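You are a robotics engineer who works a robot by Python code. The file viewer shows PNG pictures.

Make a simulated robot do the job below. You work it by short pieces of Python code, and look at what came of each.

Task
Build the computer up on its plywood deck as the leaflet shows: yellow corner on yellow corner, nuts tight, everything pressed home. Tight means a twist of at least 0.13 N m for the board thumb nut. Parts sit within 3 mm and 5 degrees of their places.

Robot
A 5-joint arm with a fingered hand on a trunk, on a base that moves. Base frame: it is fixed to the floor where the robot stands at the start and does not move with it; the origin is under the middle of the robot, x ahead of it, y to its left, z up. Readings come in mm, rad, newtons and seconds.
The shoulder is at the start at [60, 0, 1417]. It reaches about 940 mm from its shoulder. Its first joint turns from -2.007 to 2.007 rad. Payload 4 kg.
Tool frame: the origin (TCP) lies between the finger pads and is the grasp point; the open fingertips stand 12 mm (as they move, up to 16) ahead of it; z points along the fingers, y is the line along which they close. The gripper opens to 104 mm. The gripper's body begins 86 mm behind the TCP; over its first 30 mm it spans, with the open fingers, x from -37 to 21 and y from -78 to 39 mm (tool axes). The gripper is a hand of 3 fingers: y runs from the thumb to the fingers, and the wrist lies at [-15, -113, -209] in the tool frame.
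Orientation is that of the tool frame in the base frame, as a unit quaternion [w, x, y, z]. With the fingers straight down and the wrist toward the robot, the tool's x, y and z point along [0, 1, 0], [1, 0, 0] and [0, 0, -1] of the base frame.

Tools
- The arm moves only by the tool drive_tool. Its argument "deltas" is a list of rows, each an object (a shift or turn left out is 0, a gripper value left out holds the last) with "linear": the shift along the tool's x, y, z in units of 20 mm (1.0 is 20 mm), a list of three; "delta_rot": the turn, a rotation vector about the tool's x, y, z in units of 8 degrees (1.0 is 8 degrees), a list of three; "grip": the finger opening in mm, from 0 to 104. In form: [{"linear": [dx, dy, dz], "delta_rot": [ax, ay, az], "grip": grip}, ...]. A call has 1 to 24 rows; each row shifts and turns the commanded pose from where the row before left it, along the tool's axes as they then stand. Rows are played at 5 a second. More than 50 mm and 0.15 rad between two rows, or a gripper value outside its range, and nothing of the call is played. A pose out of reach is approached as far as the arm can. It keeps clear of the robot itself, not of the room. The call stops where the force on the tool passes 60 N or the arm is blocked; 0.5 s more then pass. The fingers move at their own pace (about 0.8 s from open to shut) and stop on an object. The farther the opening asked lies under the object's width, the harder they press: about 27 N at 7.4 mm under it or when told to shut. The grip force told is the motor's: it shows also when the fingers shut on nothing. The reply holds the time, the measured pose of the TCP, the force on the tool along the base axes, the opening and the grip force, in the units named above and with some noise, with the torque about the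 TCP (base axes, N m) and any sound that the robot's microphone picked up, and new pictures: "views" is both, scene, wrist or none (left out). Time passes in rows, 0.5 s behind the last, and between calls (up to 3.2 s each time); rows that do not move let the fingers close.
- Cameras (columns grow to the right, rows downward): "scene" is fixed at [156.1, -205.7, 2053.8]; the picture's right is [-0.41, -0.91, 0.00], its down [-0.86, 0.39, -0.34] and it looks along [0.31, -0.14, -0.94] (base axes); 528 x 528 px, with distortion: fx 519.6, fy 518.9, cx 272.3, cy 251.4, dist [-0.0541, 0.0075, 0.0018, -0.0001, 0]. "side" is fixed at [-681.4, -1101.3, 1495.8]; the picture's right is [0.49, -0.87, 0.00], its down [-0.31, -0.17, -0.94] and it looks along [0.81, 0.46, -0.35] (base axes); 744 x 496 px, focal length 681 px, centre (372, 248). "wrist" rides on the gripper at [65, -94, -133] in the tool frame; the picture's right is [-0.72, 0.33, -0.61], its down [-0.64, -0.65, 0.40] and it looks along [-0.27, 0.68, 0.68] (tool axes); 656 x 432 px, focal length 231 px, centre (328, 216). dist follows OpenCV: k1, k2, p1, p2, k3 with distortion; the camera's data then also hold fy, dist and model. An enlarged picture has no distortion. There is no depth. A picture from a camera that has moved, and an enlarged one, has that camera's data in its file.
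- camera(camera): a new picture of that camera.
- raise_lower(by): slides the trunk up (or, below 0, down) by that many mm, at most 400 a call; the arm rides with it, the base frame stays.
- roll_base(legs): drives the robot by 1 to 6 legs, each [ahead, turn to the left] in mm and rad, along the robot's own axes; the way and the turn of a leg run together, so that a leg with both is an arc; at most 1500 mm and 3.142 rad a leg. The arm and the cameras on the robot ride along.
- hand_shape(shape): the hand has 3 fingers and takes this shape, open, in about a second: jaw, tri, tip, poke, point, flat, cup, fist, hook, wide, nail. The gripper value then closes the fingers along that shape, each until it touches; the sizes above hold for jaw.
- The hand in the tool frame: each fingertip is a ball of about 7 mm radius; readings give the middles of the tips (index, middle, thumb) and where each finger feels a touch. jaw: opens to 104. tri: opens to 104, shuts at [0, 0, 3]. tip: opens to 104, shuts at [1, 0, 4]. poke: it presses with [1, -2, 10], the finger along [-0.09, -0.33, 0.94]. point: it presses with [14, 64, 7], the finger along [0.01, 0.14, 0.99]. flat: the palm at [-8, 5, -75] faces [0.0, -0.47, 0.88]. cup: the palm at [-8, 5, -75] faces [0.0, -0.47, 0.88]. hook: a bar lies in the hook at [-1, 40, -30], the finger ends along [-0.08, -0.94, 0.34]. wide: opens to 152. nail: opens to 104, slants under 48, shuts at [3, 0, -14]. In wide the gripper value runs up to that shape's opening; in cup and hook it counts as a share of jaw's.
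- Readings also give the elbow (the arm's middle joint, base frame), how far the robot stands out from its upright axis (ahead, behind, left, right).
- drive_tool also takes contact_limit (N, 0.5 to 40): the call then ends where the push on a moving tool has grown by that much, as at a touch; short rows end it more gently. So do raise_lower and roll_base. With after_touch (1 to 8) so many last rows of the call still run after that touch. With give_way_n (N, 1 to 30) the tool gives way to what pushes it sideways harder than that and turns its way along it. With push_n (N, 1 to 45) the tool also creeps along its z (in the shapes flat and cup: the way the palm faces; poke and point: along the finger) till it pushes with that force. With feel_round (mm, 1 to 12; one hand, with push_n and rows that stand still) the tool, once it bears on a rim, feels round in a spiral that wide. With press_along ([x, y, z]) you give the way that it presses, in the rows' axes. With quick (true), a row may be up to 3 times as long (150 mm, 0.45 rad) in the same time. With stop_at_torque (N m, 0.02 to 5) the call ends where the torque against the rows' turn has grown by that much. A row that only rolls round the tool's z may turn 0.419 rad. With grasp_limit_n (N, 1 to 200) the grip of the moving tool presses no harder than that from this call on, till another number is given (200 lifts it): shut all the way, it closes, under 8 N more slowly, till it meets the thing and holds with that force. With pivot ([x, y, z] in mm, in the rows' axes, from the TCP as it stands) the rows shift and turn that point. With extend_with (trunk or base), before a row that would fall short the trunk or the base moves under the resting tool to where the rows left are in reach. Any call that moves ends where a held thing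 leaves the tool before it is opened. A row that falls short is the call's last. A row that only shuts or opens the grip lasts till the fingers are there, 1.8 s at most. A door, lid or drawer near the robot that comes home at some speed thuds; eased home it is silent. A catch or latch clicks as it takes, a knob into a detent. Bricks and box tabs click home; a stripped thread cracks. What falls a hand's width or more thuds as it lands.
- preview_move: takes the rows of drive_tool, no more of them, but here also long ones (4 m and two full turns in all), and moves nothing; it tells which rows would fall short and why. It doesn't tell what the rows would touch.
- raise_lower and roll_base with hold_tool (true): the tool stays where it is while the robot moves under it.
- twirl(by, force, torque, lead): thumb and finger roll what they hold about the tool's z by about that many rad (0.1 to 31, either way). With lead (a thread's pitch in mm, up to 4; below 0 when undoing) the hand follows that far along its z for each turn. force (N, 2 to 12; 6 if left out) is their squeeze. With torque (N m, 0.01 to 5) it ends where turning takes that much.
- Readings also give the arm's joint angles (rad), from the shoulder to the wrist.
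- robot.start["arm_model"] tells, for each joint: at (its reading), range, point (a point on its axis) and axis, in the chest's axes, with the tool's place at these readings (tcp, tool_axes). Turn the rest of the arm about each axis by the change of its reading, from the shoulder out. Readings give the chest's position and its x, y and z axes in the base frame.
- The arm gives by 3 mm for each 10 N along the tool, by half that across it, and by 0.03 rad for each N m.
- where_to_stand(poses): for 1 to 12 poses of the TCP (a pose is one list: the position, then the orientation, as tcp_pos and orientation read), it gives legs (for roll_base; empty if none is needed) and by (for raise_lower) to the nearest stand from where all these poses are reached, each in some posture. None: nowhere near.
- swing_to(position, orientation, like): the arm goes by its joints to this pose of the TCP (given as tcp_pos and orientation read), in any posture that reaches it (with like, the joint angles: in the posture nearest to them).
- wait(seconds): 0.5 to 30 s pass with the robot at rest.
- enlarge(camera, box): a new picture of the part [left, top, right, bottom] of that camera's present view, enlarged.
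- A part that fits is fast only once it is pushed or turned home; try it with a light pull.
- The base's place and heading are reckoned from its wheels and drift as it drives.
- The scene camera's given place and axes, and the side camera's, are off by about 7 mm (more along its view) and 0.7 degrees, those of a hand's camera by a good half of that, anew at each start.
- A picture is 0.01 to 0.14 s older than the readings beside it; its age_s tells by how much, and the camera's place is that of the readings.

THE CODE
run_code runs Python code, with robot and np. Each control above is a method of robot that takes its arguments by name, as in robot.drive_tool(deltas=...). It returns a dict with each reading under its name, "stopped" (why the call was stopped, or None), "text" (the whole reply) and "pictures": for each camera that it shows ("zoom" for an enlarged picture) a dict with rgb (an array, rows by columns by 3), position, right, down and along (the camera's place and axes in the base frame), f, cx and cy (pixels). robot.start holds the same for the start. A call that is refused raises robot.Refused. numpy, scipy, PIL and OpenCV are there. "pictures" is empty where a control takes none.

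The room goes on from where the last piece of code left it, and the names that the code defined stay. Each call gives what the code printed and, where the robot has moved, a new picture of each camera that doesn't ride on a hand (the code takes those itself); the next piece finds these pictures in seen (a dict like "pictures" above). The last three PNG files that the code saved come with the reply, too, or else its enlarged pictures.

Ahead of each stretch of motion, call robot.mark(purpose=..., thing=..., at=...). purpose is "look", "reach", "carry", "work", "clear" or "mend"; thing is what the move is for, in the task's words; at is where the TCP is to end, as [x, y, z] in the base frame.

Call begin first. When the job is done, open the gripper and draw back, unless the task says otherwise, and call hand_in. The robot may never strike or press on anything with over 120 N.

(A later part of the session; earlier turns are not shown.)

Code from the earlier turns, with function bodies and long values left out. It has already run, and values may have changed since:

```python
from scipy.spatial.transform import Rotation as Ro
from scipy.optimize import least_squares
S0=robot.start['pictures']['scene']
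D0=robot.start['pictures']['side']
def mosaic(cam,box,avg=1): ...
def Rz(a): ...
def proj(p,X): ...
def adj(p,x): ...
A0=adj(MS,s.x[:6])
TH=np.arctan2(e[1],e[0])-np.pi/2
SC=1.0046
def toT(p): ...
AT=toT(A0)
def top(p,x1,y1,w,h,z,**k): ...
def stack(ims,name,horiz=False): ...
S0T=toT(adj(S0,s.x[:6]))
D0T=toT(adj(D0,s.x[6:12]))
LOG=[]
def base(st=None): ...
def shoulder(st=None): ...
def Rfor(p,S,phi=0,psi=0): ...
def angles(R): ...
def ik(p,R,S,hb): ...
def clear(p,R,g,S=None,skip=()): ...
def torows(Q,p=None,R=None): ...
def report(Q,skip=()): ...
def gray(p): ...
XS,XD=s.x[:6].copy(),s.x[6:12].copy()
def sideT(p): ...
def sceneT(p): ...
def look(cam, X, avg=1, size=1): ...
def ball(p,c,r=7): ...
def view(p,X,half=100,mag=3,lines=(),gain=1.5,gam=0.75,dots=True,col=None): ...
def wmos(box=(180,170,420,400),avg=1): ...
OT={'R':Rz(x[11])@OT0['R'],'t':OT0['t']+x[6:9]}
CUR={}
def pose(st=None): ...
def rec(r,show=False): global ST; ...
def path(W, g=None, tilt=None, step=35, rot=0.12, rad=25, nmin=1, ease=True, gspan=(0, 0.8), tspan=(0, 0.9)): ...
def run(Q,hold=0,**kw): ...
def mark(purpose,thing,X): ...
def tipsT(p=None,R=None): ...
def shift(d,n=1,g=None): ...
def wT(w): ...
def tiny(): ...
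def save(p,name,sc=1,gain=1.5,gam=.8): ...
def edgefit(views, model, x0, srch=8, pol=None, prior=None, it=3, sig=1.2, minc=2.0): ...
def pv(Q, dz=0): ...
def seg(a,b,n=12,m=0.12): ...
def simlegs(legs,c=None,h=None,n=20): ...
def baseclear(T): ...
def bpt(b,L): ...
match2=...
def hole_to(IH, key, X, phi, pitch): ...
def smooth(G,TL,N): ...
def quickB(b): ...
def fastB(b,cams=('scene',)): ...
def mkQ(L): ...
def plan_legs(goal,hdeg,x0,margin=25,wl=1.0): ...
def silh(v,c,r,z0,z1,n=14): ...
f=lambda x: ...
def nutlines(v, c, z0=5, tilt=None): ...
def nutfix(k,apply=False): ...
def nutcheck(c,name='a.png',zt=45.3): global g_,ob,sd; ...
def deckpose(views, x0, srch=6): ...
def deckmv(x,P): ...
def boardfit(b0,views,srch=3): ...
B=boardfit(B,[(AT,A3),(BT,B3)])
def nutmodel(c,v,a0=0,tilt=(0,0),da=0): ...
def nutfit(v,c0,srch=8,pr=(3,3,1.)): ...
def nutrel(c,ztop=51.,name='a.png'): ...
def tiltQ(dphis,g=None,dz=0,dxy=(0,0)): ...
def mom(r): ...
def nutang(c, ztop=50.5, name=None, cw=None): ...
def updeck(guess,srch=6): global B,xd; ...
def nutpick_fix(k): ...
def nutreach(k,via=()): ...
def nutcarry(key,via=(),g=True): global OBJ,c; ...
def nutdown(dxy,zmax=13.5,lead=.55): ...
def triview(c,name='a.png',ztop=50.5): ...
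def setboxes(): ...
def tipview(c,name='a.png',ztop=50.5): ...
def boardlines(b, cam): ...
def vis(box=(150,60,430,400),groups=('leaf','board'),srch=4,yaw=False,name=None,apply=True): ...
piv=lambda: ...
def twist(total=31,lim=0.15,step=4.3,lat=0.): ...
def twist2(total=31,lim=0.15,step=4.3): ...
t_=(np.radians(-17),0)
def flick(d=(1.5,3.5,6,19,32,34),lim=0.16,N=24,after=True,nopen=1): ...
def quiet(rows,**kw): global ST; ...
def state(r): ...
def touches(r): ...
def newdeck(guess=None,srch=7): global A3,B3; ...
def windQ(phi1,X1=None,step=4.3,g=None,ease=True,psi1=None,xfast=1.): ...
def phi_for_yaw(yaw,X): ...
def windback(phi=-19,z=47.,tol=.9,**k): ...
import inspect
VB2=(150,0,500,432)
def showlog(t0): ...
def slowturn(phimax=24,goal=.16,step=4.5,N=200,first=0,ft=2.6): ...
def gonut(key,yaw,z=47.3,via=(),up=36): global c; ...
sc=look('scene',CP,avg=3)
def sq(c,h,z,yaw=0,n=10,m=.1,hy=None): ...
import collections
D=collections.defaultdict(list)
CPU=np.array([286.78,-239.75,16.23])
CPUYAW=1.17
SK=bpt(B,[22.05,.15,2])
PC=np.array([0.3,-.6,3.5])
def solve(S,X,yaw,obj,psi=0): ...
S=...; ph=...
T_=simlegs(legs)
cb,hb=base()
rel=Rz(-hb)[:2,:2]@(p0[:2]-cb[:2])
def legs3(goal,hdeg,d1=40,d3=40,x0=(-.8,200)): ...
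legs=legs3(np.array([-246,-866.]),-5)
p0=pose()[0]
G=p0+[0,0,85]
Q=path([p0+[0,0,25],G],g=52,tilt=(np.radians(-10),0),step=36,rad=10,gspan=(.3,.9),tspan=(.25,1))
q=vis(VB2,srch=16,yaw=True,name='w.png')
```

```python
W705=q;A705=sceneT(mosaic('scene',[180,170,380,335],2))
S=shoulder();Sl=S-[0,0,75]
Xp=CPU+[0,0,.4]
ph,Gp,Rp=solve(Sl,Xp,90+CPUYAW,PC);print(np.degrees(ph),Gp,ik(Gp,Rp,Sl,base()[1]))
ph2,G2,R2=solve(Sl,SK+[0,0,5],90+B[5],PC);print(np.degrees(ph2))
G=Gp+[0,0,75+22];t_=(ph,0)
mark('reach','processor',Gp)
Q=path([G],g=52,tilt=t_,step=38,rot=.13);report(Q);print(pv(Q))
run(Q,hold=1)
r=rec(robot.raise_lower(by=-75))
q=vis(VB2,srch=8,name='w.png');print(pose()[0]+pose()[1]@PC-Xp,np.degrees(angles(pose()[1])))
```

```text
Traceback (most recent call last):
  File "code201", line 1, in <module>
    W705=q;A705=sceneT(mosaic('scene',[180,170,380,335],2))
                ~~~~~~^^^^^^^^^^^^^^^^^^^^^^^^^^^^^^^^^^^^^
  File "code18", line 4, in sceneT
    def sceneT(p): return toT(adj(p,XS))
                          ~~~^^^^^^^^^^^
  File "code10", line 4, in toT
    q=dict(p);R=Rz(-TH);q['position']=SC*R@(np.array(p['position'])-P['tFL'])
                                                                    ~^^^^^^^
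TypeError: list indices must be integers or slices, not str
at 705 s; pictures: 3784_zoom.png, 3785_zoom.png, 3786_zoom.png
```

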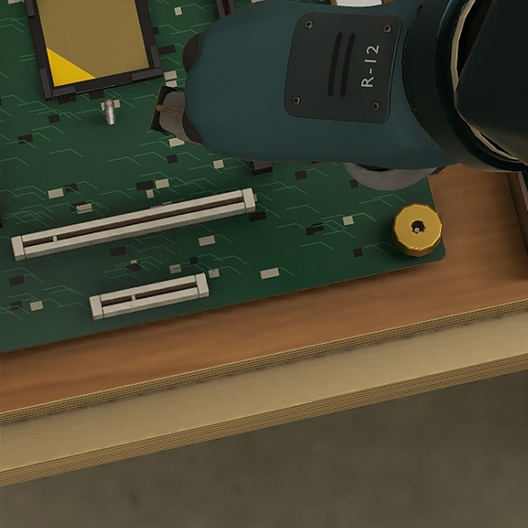

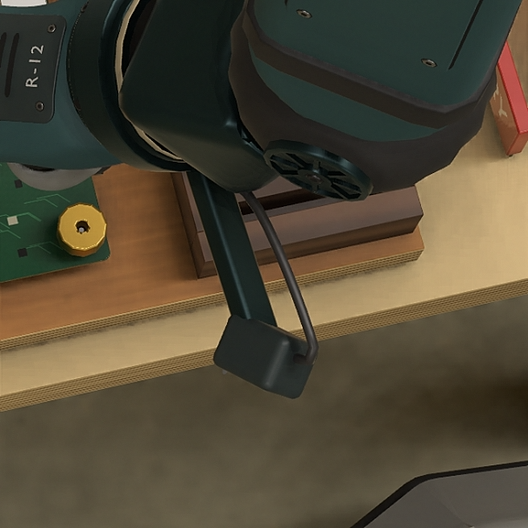

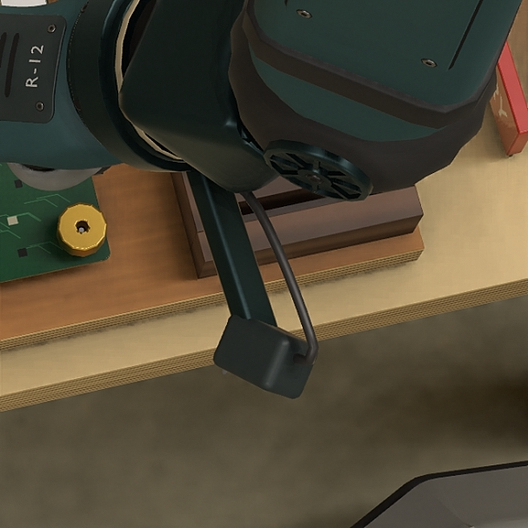

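```python
import types,dis,builtins
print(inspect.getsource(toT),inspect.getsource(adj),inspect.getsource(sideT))
used=collections.defaultdict(list)
def gl(co):
    s=set(i.argval for i in dis.get_instructions(co) if i.opname=='LOAD_GLOBAL')
    for k_ in co.co_consts:
        if isinstance(k_,types.CodeType): s|=gl(k_)
    return s
GL=dict(globals())
for n_,f_ in GL.items():
    if isinstance(f_,types.FunctionType) and f_.__globals__ is globals():
        for g_ in gl(f_.__code__):
            if g_ in GL and not isinstance(GL[g_],(types.FunctionType,types.ModuleType,type)): used[g_].append(n_)
for k_,v_ in used.items(): print(k_,type(GL[k_]).__name__,v_[:6])
print([n_ for n_,v_ in GL.items() if isinstance(v_,dict) and 'rgb' in v_])
tiny()
```

```text
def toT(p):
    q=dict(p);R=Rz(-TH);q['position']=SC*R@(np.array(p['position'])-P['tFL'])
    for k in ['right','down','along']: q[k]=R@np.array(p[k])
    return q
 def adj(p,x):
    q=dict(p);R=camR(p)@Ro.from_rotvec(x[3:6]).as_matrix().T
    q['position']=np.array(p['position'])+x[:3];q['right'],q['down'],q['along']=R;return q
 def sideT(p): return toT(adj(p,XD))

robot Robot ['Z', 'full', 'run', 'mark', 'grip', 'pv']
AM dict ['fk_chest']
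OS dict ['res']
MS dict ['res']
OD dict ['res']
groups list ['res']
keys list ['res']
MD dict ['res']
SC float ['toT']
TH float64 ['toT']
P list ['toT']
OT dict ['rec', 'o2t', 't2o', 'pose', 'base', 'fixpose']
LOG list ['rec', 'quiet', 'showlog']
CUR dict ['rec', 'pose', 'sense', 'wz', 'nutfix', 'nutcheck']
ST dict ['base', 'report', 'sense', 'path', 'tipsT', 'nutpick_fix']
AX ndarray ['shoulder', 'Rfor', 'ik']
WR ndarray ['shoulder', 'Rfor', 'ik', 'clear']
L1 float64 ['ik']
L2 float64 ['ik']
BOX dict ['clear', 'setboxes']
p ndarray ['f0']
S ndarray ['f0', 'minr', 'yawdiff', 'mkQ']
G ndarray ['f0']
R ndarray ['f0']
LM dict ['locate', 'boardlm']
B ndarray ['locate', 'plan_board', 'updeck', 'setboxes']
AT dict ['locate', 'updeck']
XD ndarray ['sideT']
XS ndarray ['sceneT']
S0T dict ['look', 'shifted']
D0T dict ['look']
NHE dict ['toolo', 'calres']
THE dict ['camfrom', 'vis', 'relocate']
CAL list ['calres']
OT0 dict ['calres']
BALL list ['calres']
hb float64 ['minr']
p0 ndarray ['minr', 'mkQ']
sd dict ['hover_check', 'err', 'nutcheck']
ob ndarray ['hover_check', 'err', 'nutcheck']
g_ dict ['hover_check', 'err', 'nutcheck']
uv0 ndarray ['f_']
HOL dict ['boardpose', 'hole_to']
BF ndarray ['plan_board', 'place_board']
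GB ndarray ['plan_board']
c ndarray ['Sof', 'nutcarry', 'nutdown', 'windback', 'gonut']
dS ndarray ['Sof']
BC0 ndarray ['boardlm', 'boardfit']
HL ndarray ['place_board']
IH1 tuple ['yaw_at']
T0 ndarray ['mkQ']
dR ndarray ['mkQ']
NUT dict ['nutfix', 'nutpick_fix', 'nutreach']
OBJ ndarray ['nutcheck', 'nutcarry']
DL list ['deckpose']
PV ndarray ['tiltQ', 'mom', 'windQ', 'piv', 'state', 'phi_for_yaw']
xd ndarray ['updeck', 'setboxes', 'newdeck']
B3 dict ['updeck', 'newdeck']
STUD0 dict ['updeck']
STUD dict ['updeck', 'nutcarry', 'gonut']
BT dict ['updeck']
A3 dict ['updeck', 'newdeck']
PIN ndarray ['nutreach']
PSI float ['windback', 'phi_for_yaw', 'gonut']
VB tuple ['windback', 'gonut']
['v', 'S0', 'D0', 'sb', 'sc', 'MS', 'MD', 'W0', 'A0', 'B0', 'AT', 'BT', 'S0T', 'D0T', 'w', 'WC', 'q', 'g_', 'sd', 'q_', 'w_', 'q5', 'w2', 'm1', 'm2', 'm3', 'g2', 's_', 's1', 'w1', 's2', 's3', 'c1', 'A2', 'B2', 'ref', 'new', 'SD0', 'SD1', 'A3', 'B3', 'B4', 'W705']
at 705 s; pictures: t.png
```

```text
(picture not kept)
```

```python
t1=adj(S0,XS)['position']-Rz(TH)@S0T['position']/SC;t2=adj(D0,XD)['position']-Rz(TH)@D0T['position']/SC;t3=adj(A0,XS)['position']-Rz(TH)@AT['position']/SC
print(t1,t2,t3);TFL_=t1.copy();SC_=SC;TH_=TH
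def toT(p):
    q=dict(p);R=Rz(-TH_);q['position']=SC_*R@(np.array(p['position'])-TFL_)
    for k in ['right','down','along']: q[k]=R@np.array(p[k])
    return q
A705=sceneT(mosaic('scene',[180,170,380,335],2))
x,inf=edgefit([A705],lambda x,vi:sq(x[:2],18.84,37.6,x[2]/100,m=.3),np.r_[SK[:2],-.9],srch=4);print('pad',x,SK,inf)
x,inf=edgefit([W705],lambda x,vi:sq(x[:2],18.84,37.6,x[2]/100,m=.3),np.r_[SK[:2],-.9],srch=4);print('pad wrist',x,SK,inf)
tiny()
```

```text
[481.04 156.11 867.71] [481.04 156.11 867.71] [482.33 157.32 861.58]
pad [ 153.83 -461.7    -1.09] [ 153.67 -461.86   37.6 ] (40, 40, 0.17)
pad wrist [ 153.61 -461.84   -0.96] [ 153.67 -461.86   37.6 ] (40, 40, 0.3)
at 705 s; pictures: t.png
```

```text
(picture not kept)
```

```python
S=shoulder();Sl=S-[0,0,75]
Xp=CPU+[0,0,.4]
ph,Gp,Rp=solve(Sl,Xp,90+CPUYAW,PC);print(np.degrees(ph),Gp,ik(Gp,Rp,Sl,base()[1]))
ph2,G2,R2=solve(Sl,SK+[0,0,5],90+B[5],PC);print(np.degrees(ph2))
G=Gp+[0,0,75+22];t_=(ph,0)
mark('reach','processor',Gp)
Q=path([G],g=52,tilt=t_,step=38,rot=.13);report(Q);print(pv(Q))
print('at pick',clear(Gp,Rp,52,Sl))
run(Q,hold=1)
r=rec(robot.raise_lower(by=-75))
q=vis(VB2,srch=8,name='w.png');print(pose()[0]+pose()[1]@PC-Xp,np.degrees(angles(pose()[1])))
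```

```text
-33.892525210164514 [ 285.07 -239.18   19.7 ] (array([-1.04,  1.59,  0.66,  0.04, -0.84]), array([  10.57, -598.4 ,  396.57]), np.float64(680.5379685873963))
-34.451237968015064
rows 11 clear (31.0, 'leaflet', 8, 10) | q (array([-1.04,  0.91,  0.75, -0.64, -0.84]), array([-1.02,  1.52,  2.21,  0.03, -0.29]), 673)
every row is in reach
at pick (2.1, 'leaflet', 9)
T [ 285.06 -239.73  115.96] ypp [ 91.14 -33.84   0.13] F [-1.04 -1.    0.7 ] gap 50.2 gf 0.0
T [ 285.15 -239.59   42.47] ypp [ 91.14 -33.87   0.08] F [ 0.02 -0.71 -0.8 ] gap 50.2 gf 0.0
few 2
[ 0.09 -0.41 22.77] [ 91.14 -33.87   0.08]
at 709 s; pictures: scene, side, 3829_zoom.png, 3830_zoom.png, 3831_zoom.png
```

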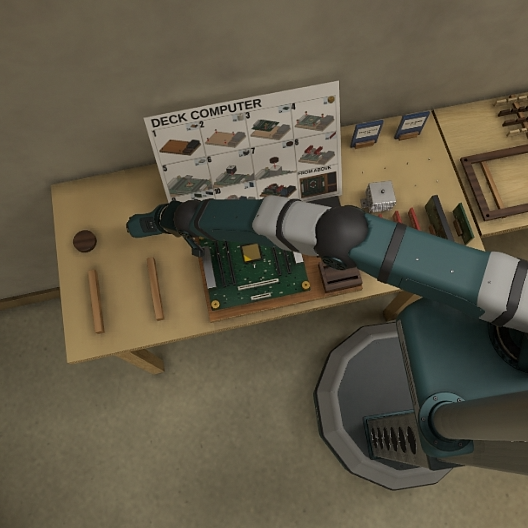

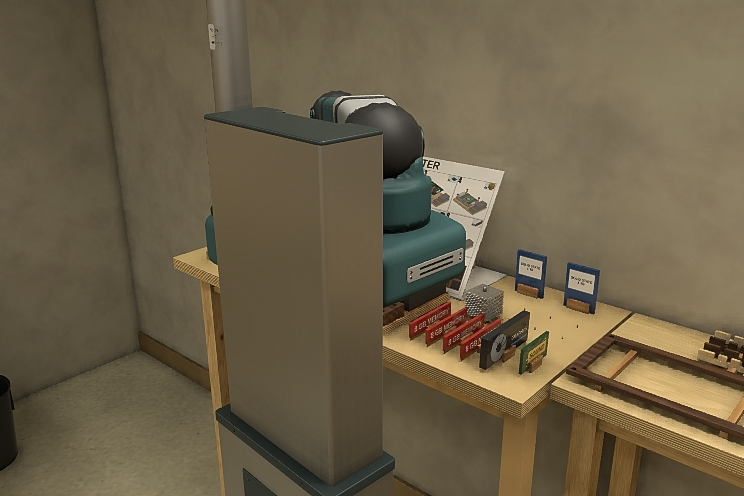

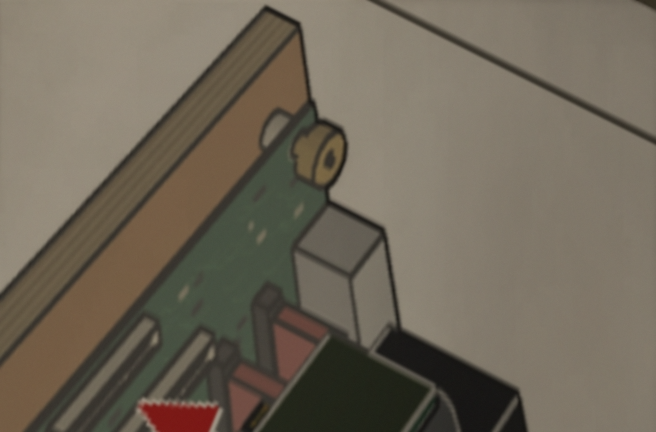

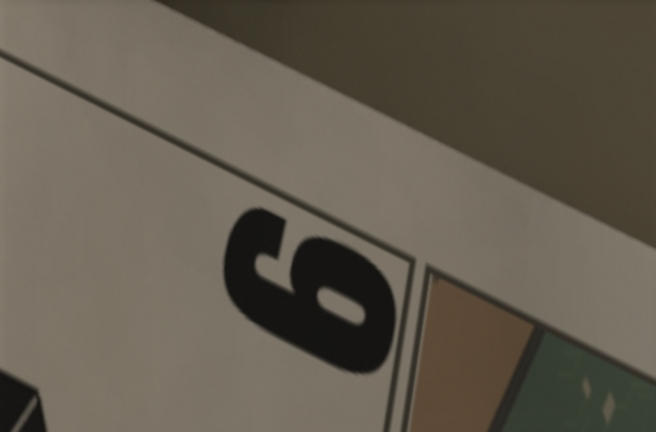

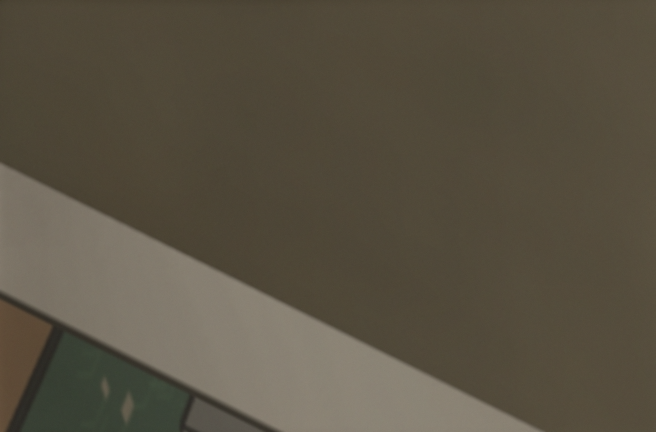

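```python
save(CUR['w'],'w.png',2)
def objfit(model,x0,X,size=1,srch=10,prior=None,avg=2,name=None,half=230,mag=2):
    uv=proj(wT(CUR['w']),X);v=wT(wmos([uv[0]-54*size,uv[1]-36*size,uv[0]+54*size,uv[1]+36*size],avg))
    x,inf=edgefit([v],lambda x,vi:model(x),x0,srch=srch,prior=prior);print('fit',x,inf)
    if name: view(v,X,half,mag,model(x),col=0).save(name)
    return x,v
x,v=objfit(lambda x:sq(x[:2],19.7,x[2],x[3]/100),np.r_[CPU,2.04],CPU,1.4,srch=14,name='a.png')
print(x[:3]-CPU,v['position'])
```

```text
fit [ 284.11 -242.46   17.47    2.17] (34, 29, 0.19)
[-2.67 -2.71  1.24] [ 159.74 -334.5   109.92]
at 709 s; pictures: w.png, a.png
```

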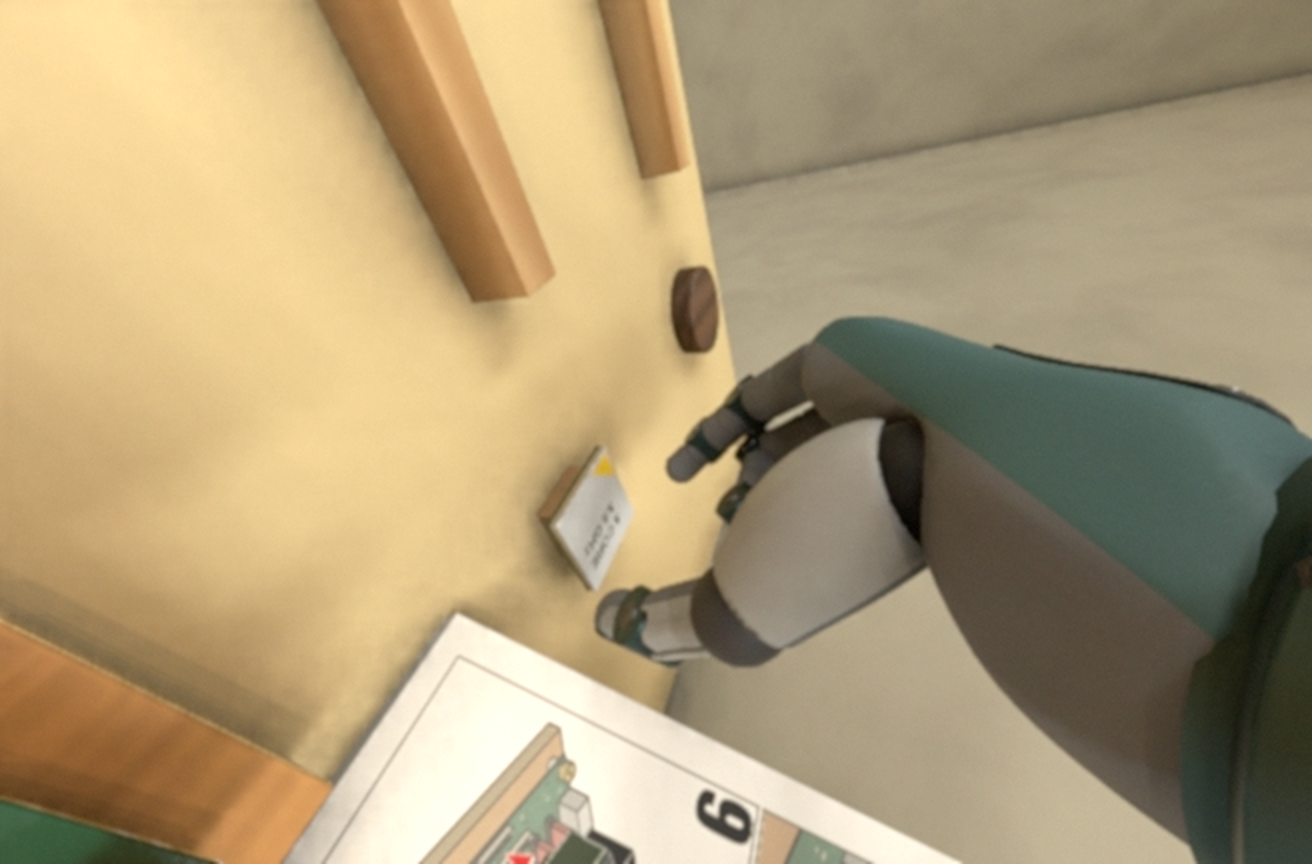

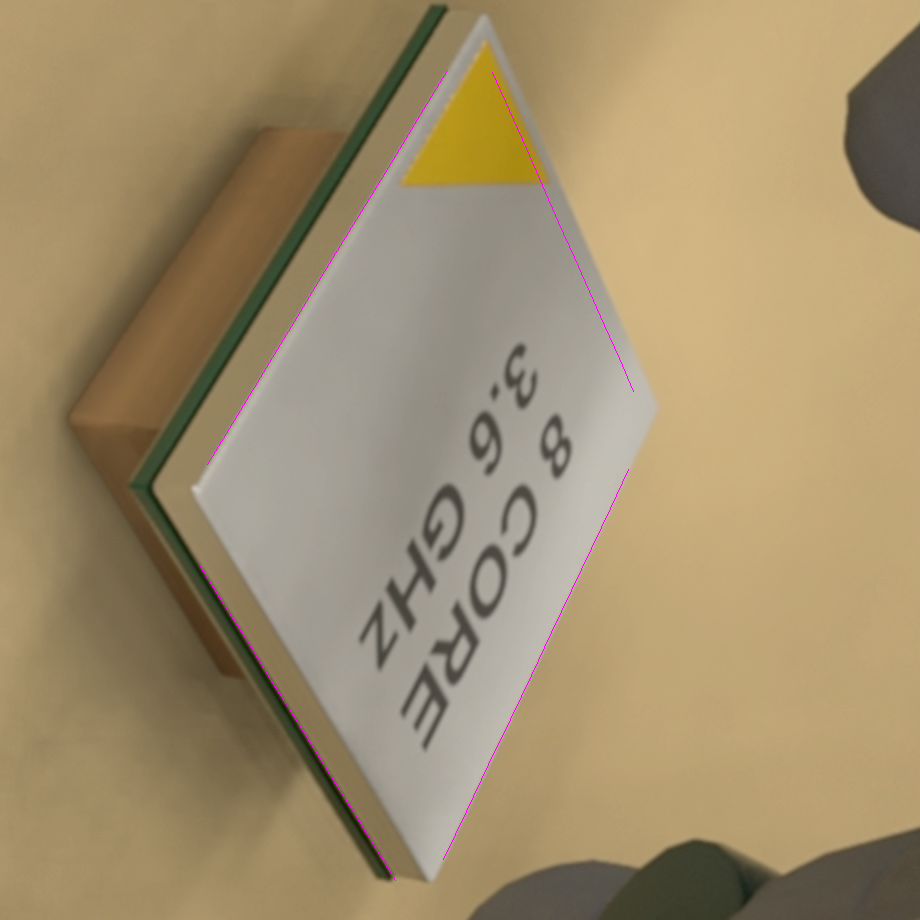

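```python
def unview(v,X,half,mag,pts): return proj(v,X)+(np.array(pts,float)-half*mag)/mag
def Rx6(x): return Ro.from_rotvec(np.array(x[3:6])/100).as_matrix()
def place(x,L): return np.array(x[:3])+np.array(L,float)@Rx6(x).T
uv=unview(v,CPU,230,2,[(485,13),(192,489),(430,884),(659,407)]);h=19.75
Lc=np.array([(-h,h,0),(-h,-h,0),(h,-h,0),(h,h,0)])
s_=least_squares(lambda x:np.r_[(proj(v,place(x,Lc))-uv).ravel(),x[3:5]*3],np.r_[CPU,0,0,2.04]);print(s_.x,s_.fun.round(1))
# triangle corners in the processor's frame, from the scene picture
x0=np.r_[CPU,0,0,2.04]
tr=lambda a,b,c_:[seg([-a,a,0],[-a,a-b,0],8,.15),seg([-a,a,0],[-a+c_,a,0],8,.15),seg([-a,a-b,0],[-a+c_,a,0],8,.15)]
xt,inf=edgefit([sc],lambda x,vi:[place(x0,L) for L in tr(*x)],[18.5,13.3,13.3],srch=2.5);print(xt,inf)
TRI=tr(*xt)
def cpumodel(x,sides=(0,1,2,3)):
    E=sq([0,0],19.72,0)
    return [place(x,L) for L in TRI+[E[i] for i in sides]]
x,inf=edgefit([v],lambda x,vi:cpumodel(x),s_.x,srch=3,prior=[9,9,9,.3,.3,3]);print(x,x[:3]-CPU,inf)
view(v,CPU,230,2,cpumodel(x),col=0).save('a.png')
```

```text
[ 285.66 -239.31   16.28    0.07   -0.21    1.73] [ 0.3 -0.8  0.3  0.6 -0.1 -0.4 -0.7  0.6  0.2 -0.6]
[18.33 13.29 13.47] (8, 8, 0.13)
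[ 284.66 -239.92   17.01    0.06   -0.23    1.92] [-2.12 -0.17  0.78] (64, 53, 0.45)
at 709 s; pictures: a.png
```

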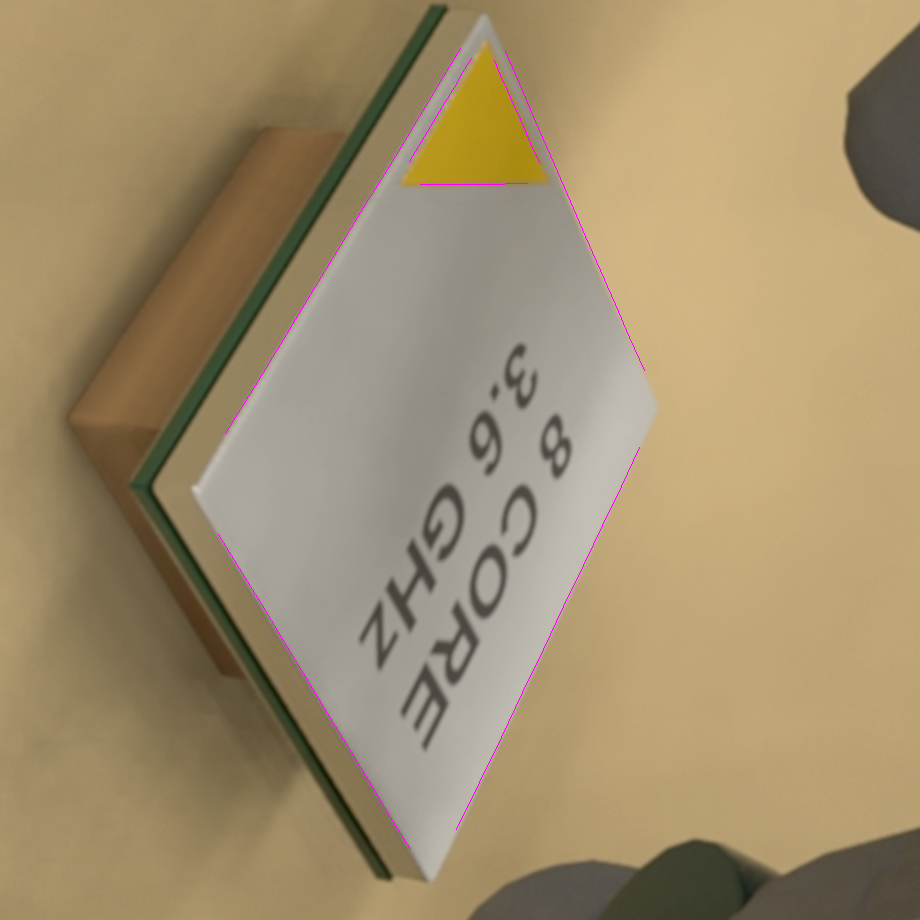

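```python
def texfit(refs,pats,views,x0,prior=(20,20,20,3,3,3),srch=2.5,minsc=.75,it=2,show=False):
    # refs: list of (ref view, object pose there); pats: (ref index, centre, ex, ey, half) in the object's frame
    x=np.array(x0,float);x0=x.copy()
    for k in range(it):
        ob_=[]
        for vi,v_ in enumerate(views):
            gray(v_)
            for i_,c_,ex,ey,hf in pats:
                rv,xr=refs[i_];gray(rv);ex=np.array(ex,float);ey=np.array(ey,float)
                m=match2(rv,place(xr,c_),Rx6(xr)@ex,Rx6(xr)@ey,v_,place(x,c_),Rx6(x)@ex,Rx6(x)@ey,hf,srch if k==0 else 1.5)
                if m and m[0]>minsc: ob_.append((vi,c_,m[1],m[0]))
        if len(ob_)<2: print('few',len(ob_));return x,None
        s_=least_squares(lambda x:np.r_[np.concatenate([(proj(views[vi],place(x,c_))-uv)/.5 for vi,c_,uv,_ in ob_]),(x-x0)/prior],x,loss='soft_l1',f_scale=1.5);x=s_.x
    J=s_.jac;sdv=np.sqrt(np.diag(np.linalg.inv(J.T@J)))
    print('tex',x.round(2),'n',len(ob_),'px',round(np.median(abs(s_.fun[:-6]))*.5,2),'sd',sdv.round(2));return x,ob_
SCPU=sc;XCPU=np.r_[CPU,0,0,2.04]
PCPU=[(0,np.array([x_,y_,0.]),(0,-1,0),(-1,0,0),hf) for x_,y_,hf in [(10,8,3.5),(10,1,3.5),(10,-6,3.5),(10,-12.5,3.5),(2.6,7,3.5),(2.6,0,3.5),(2.6,-6,3.5),(2.6,-12.5,3.5),(-16.6,16.6,2.6),(-7,16.6,2.6),(-16.6,7,2.6)]]
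x,o_=texfit([(SCPU,XCPU)],PCPU,[v],np.r_[285.66,-239.31,16.28,0,0,2.04],prior=(20,20,20,.3,.3,1));print(x[:3]-CPU);tiny()
```

```text
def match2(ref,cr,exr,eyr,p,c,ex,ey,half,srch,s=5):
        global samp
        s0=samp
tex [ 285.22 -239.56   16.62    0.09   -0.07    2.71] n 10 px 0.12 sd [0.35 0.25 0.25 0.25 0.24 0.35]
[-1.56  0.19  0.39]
at 709 s; pictures: t.png
```

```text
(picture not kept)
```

```python
OT['t']=OT['t']-(x[:3]-CPU)
pc=lambda:pose()[0]+pose()[1]@PC
d_=Xp-pc();print(d_)
Q=shift(np.r_[d_[:2],d_[2]*.5],1)+shift(np.r_[d_[:2],d_[2]*.87],1)+shift(d_,1)
run(Q,hold=1)
def wview(X,size=1,avg=2):
    uv=proj(wT(CUR['w']),X);return wT(wmos([uv[0]-54*size,uv[1]-36*size,uv[0]+54*size,uv[1]+36*size],avg))
v=wview(CPU,1.5)
x,o_=texfit([(SCPU,XCPU)],PCPU,[v],XCPU,prior=(20,20,20,.3,.3,1),srch=3.5);print(x[:3]-CPU,'pinch vs cpu',pc()-x[:3]);TP=tipsT();print(TP-x[:3])
view(v,CPU,330,1.5,cpumodel(x)+[ball(v,TP[0],6.8),ball(v,TP[2],8)],col=0).save('a.png')
```

```text
[ -1.65   0.6  -22.38]
T [ 285.37 -240.25   18.85] ypp [ 91.16 -33.8    0.1 ] F [-0.09  1.1   0.2 ] gap 50.2 gf 0.0
tex [ 286.45 -240.62   16.65   -0.04   -0.1     2.11] n 9 px 0.09 sd [0.26 0.18 0.14 0.22 0.23 0.35]
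[-0.33 -0.87  0.42] pinch vs cpu [ 0.63 -0.2  -0.88]
[[  0.33  33.6   -1.16]
 [-20.57  -3.14  47.24]
 [  1.84 -34.18   0.02]]
at 710 s; pictures: scene, side, a.png
```

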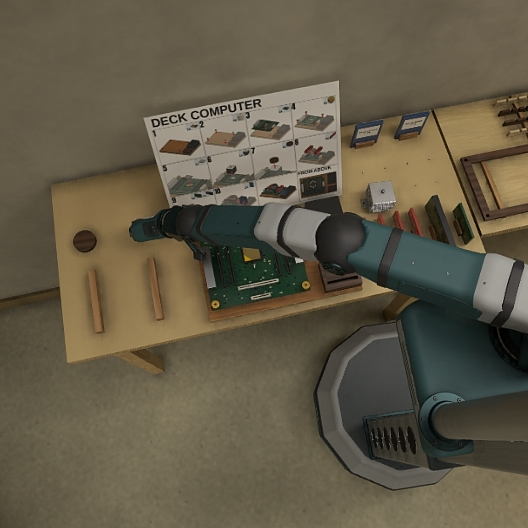

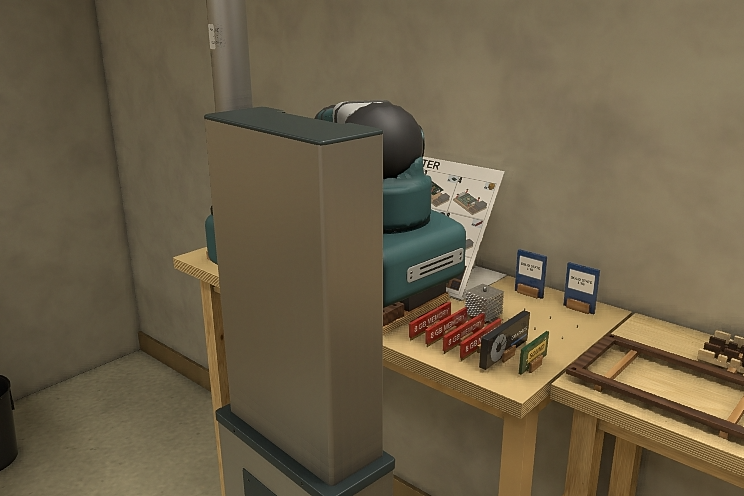

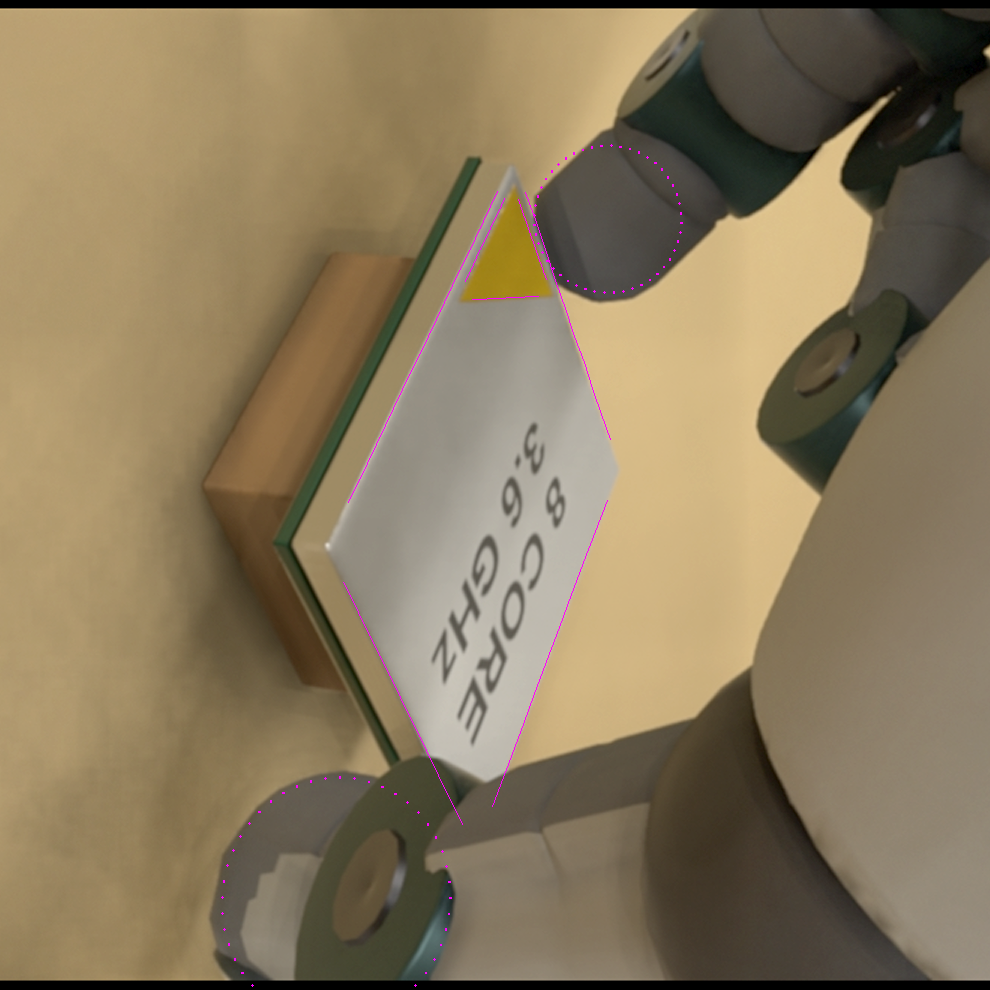

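```python
OT['t']=OT['t']-(x[:3]-CPU)
r=rec(robot.drive_tool(deltas=torows(shift([-.5,0,1.2],1))+[{'grip':0.}],grasp_limit_n=4));print(r['fingertips'])
v=wview(CPU,1.5)
x,o_=texfit([(SCPU,XCPU)],PCPU,[v],XCPU,prior=(20,20,20,2,2,2),srch=3.5);print(x[:3]-CPU,'pinch vs cpu',pc()-x[:3]);TP=tipsT();print(TP-x[:3])
view(v,CPU,330,1.5,cpumodel(x)+[ball(v,TP[0],6.8),ball(v,TP[2],8)],col=0).save('a.png')
```

```text
T [ 285.75 -239.31   19.11] ypp [ 91.16 -33.8    0.1 ] F [0.47 0.19 0.  ] gap 36.9 gf 4.2 touch: [[0.3, 20.4, 4.1], -, [-0.2, -20.2, 4.1]]
[[0.5, 24.9, 3.2], [-8.1, -3.5, -52.0], [-0.3, -26.4, 2.7]]
tex [ 285.53 -240.96   16.87   -0.01   -0.02    1.73] n 7 px 0.12 sd [0.35 0.27 0.2  0.48 0.42 0.52]
[-1.25 -1.21  0.64] pinch vs cpu [ 1.93  1.08 -0.84]
[[  1.08  26.57  -0.75]
 [-21.9   -2.21  49.96]
 [  2.51 -24.71   0.2 ]]
at 712 s; pictures: scene, side, a.png
```

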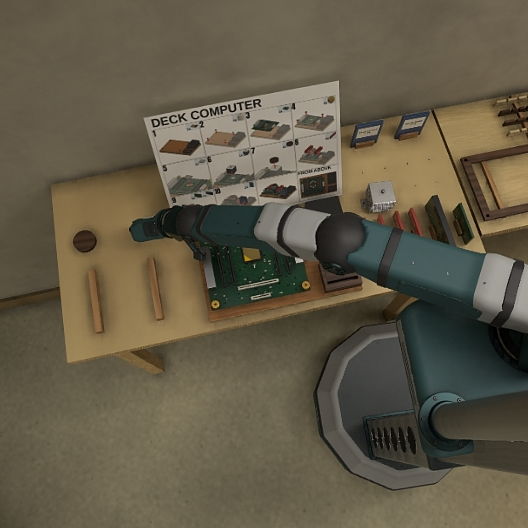

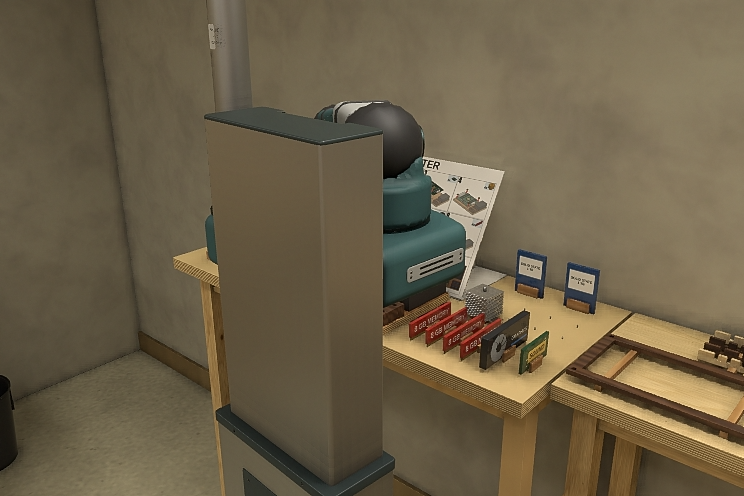

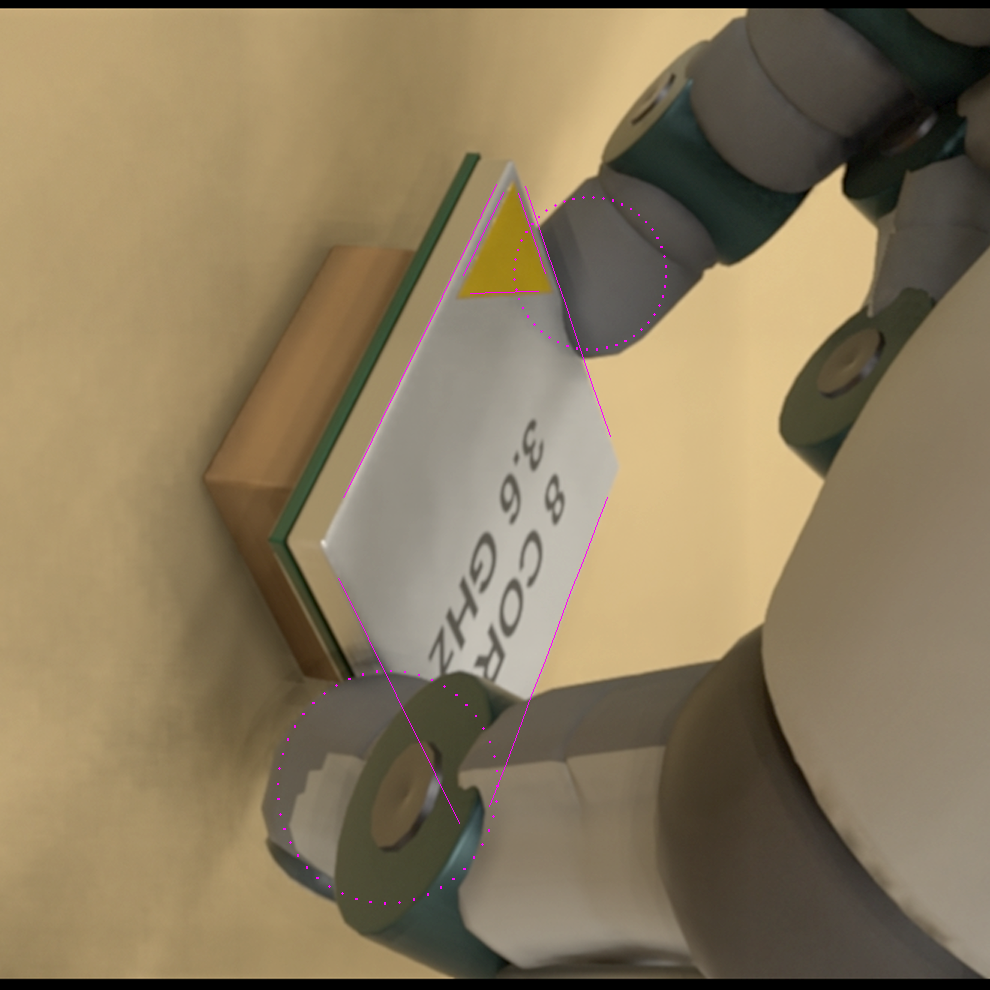

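```python
p0,R0=pose();S=shoulder()
# processor in the tool frame, with its middle held to the middle between the tips
ray_=x[:3]-v['position'];ray_/=np.linalg.norm(ray_);k_=(-.1-R0[:,1]@(x[:3]-p0))/(R0[:,1]@ray_);xc=x[:3]+k_*ray_;OC=R0.T@(xc-p0);print(k_,xc-CPU,OC,pc()-xc)
yawh=np.degrees(angles(R0)[0]);ph2,G2,R2=solve(S,SK+[0,0,4.3],yawh-CPUYAW+B[5],OC);print(np.degrees(ph2),G2)
mark('carry','processor',G2)
Q=path([np.r_[p0[:2],94],np.r_[G2[:2],94],G2+[0,0,13]],tilt=(ph2,0),step=30,rad=32);report(Q[2:]);print(pv(Q))
run(Q,hold=1);print(ST['fingertips'])
q=vis(VB2,srch=6,name='w.png')
```

```text
2.907767037905724 [ 0.88  0.37 -0.55] [ 0.32 -0.1   3.9 ] [-0.2  -0.5   0.35]
-34.32684224967732 [ 151.73 -461.74   45.3 ]
rows 12 clear (1.2, 'board', 0, 11) | q (array([-1.04,  0.93,  0.95, -0.76, -0.85]), array([-1.  ,  1.35,  2.06, -0.01, -0.84]), 651)
every row is in reach
T [ 236.64 -317.38   93.57] ypp [ 90.99 -34.35  -0.2 ] F [-0.71 -0.02 -0.6 ] gap 21.5 gf 0.1 stopped in row 8: the held thing left the tool; the commanded pose is now the measured one
[[1.5, 19.4, 3.8], [-9.7, -4.2, -47.8], [0.5, -17.5, 2.9]]
n 45 inl 45 med px 0.59 sd [0.26 0.64 0.29] [0.09 0.07 0.15]
moved [-1.02  0.12  1.33] [-0.02  0.26  0.03] S [-183.21 -873.49  442.51]
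at 714 s; pictures: scene, side, w.png
```

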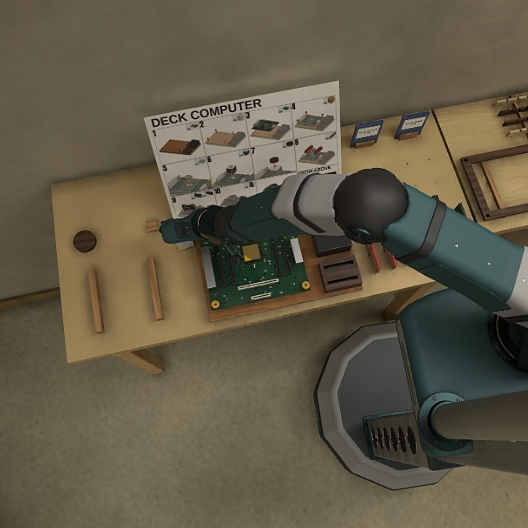

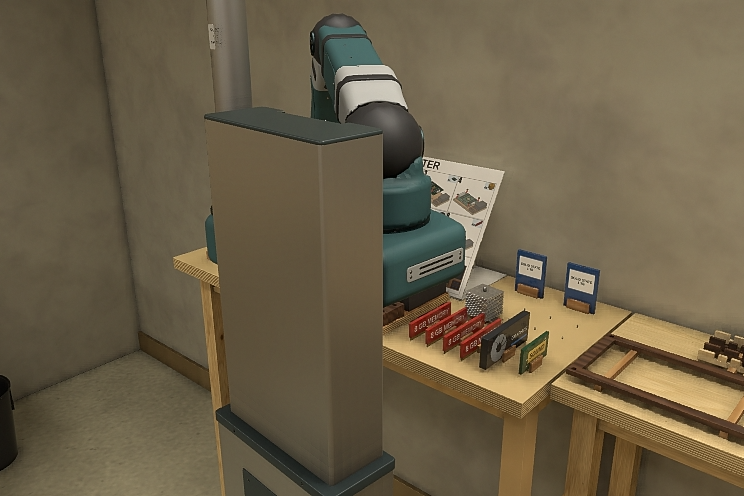

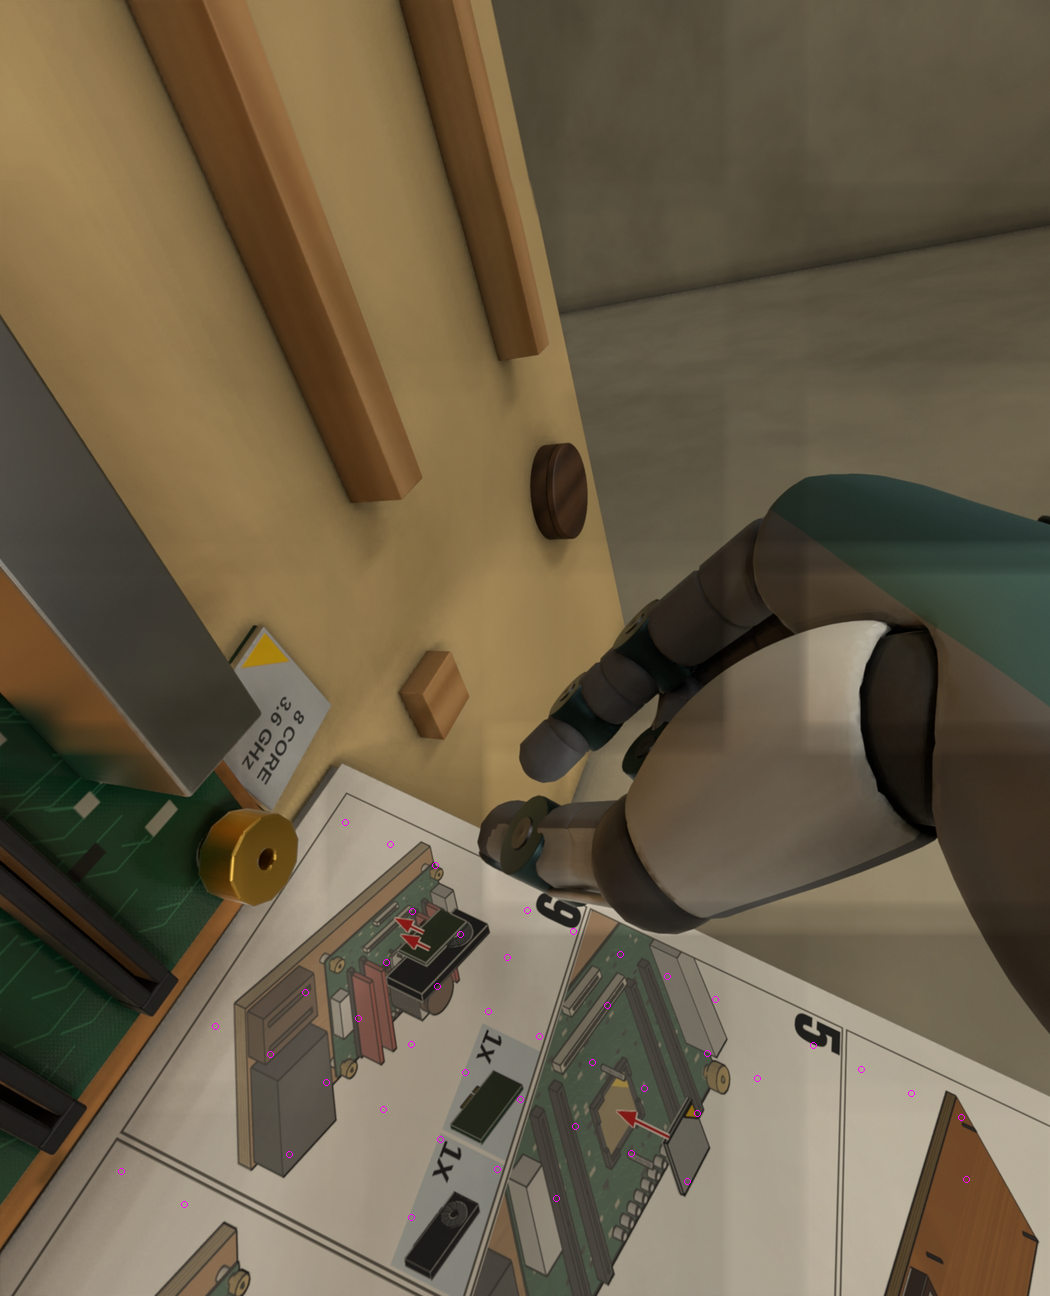

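```python
Xg=np.array([222,-312,8.])
v=wview(Xg,1.6);s1=look('scene',Xg,avg=3)
stack([view(v,Xg,330,1.4),top(s1,Xg[0]+60,Xg[1]+55,110,120,4.3,s=7.5,grid=10)],'a.png',True)
print(ST['text'])
```

```text
time_s: 713.5
tcp_pos: [649.6, -185.6, 954.9]
orientation: [0.294, 0.076, 0.952, -0.022]
force: [-0.7, 0.1, -0.6]
moment: [-0.05, -0.03, 0.0]
finger_gap: 21.5
grip_force: 0.1
shape: tip
fingertips: [[1.5, 19.4, 3.8], [-9.7, -4.2, -47.8], [0.5, -17.5, 2.9]]
joint angles: [-1.031, 1.122, 0.0, 1.459, 0.0, -0.293, -0.846]
elbow: [368.4, -434.5, 1414.2]
joints allow a turn about the tool's z of: [0.0, 0.0]
trunk travel left (down, up): [-815.0, 175.0]
robot x, y, heading: [78.8, -642.2, -0.259]
stands out: [450.0, 286.0, 632.0, 326.0]
chest position: [81.0, -643.4, 1302.3]
chest axes: [[0.9665, -0.2566, -0.0005], [0.2566, 0.9665, -0.0014], [0.0009, 0.0013, 1.0]]
stopped in row 8: the held thing left the tool; the commanded pose is now the measured one
at 714 s; pictures: a.png
```

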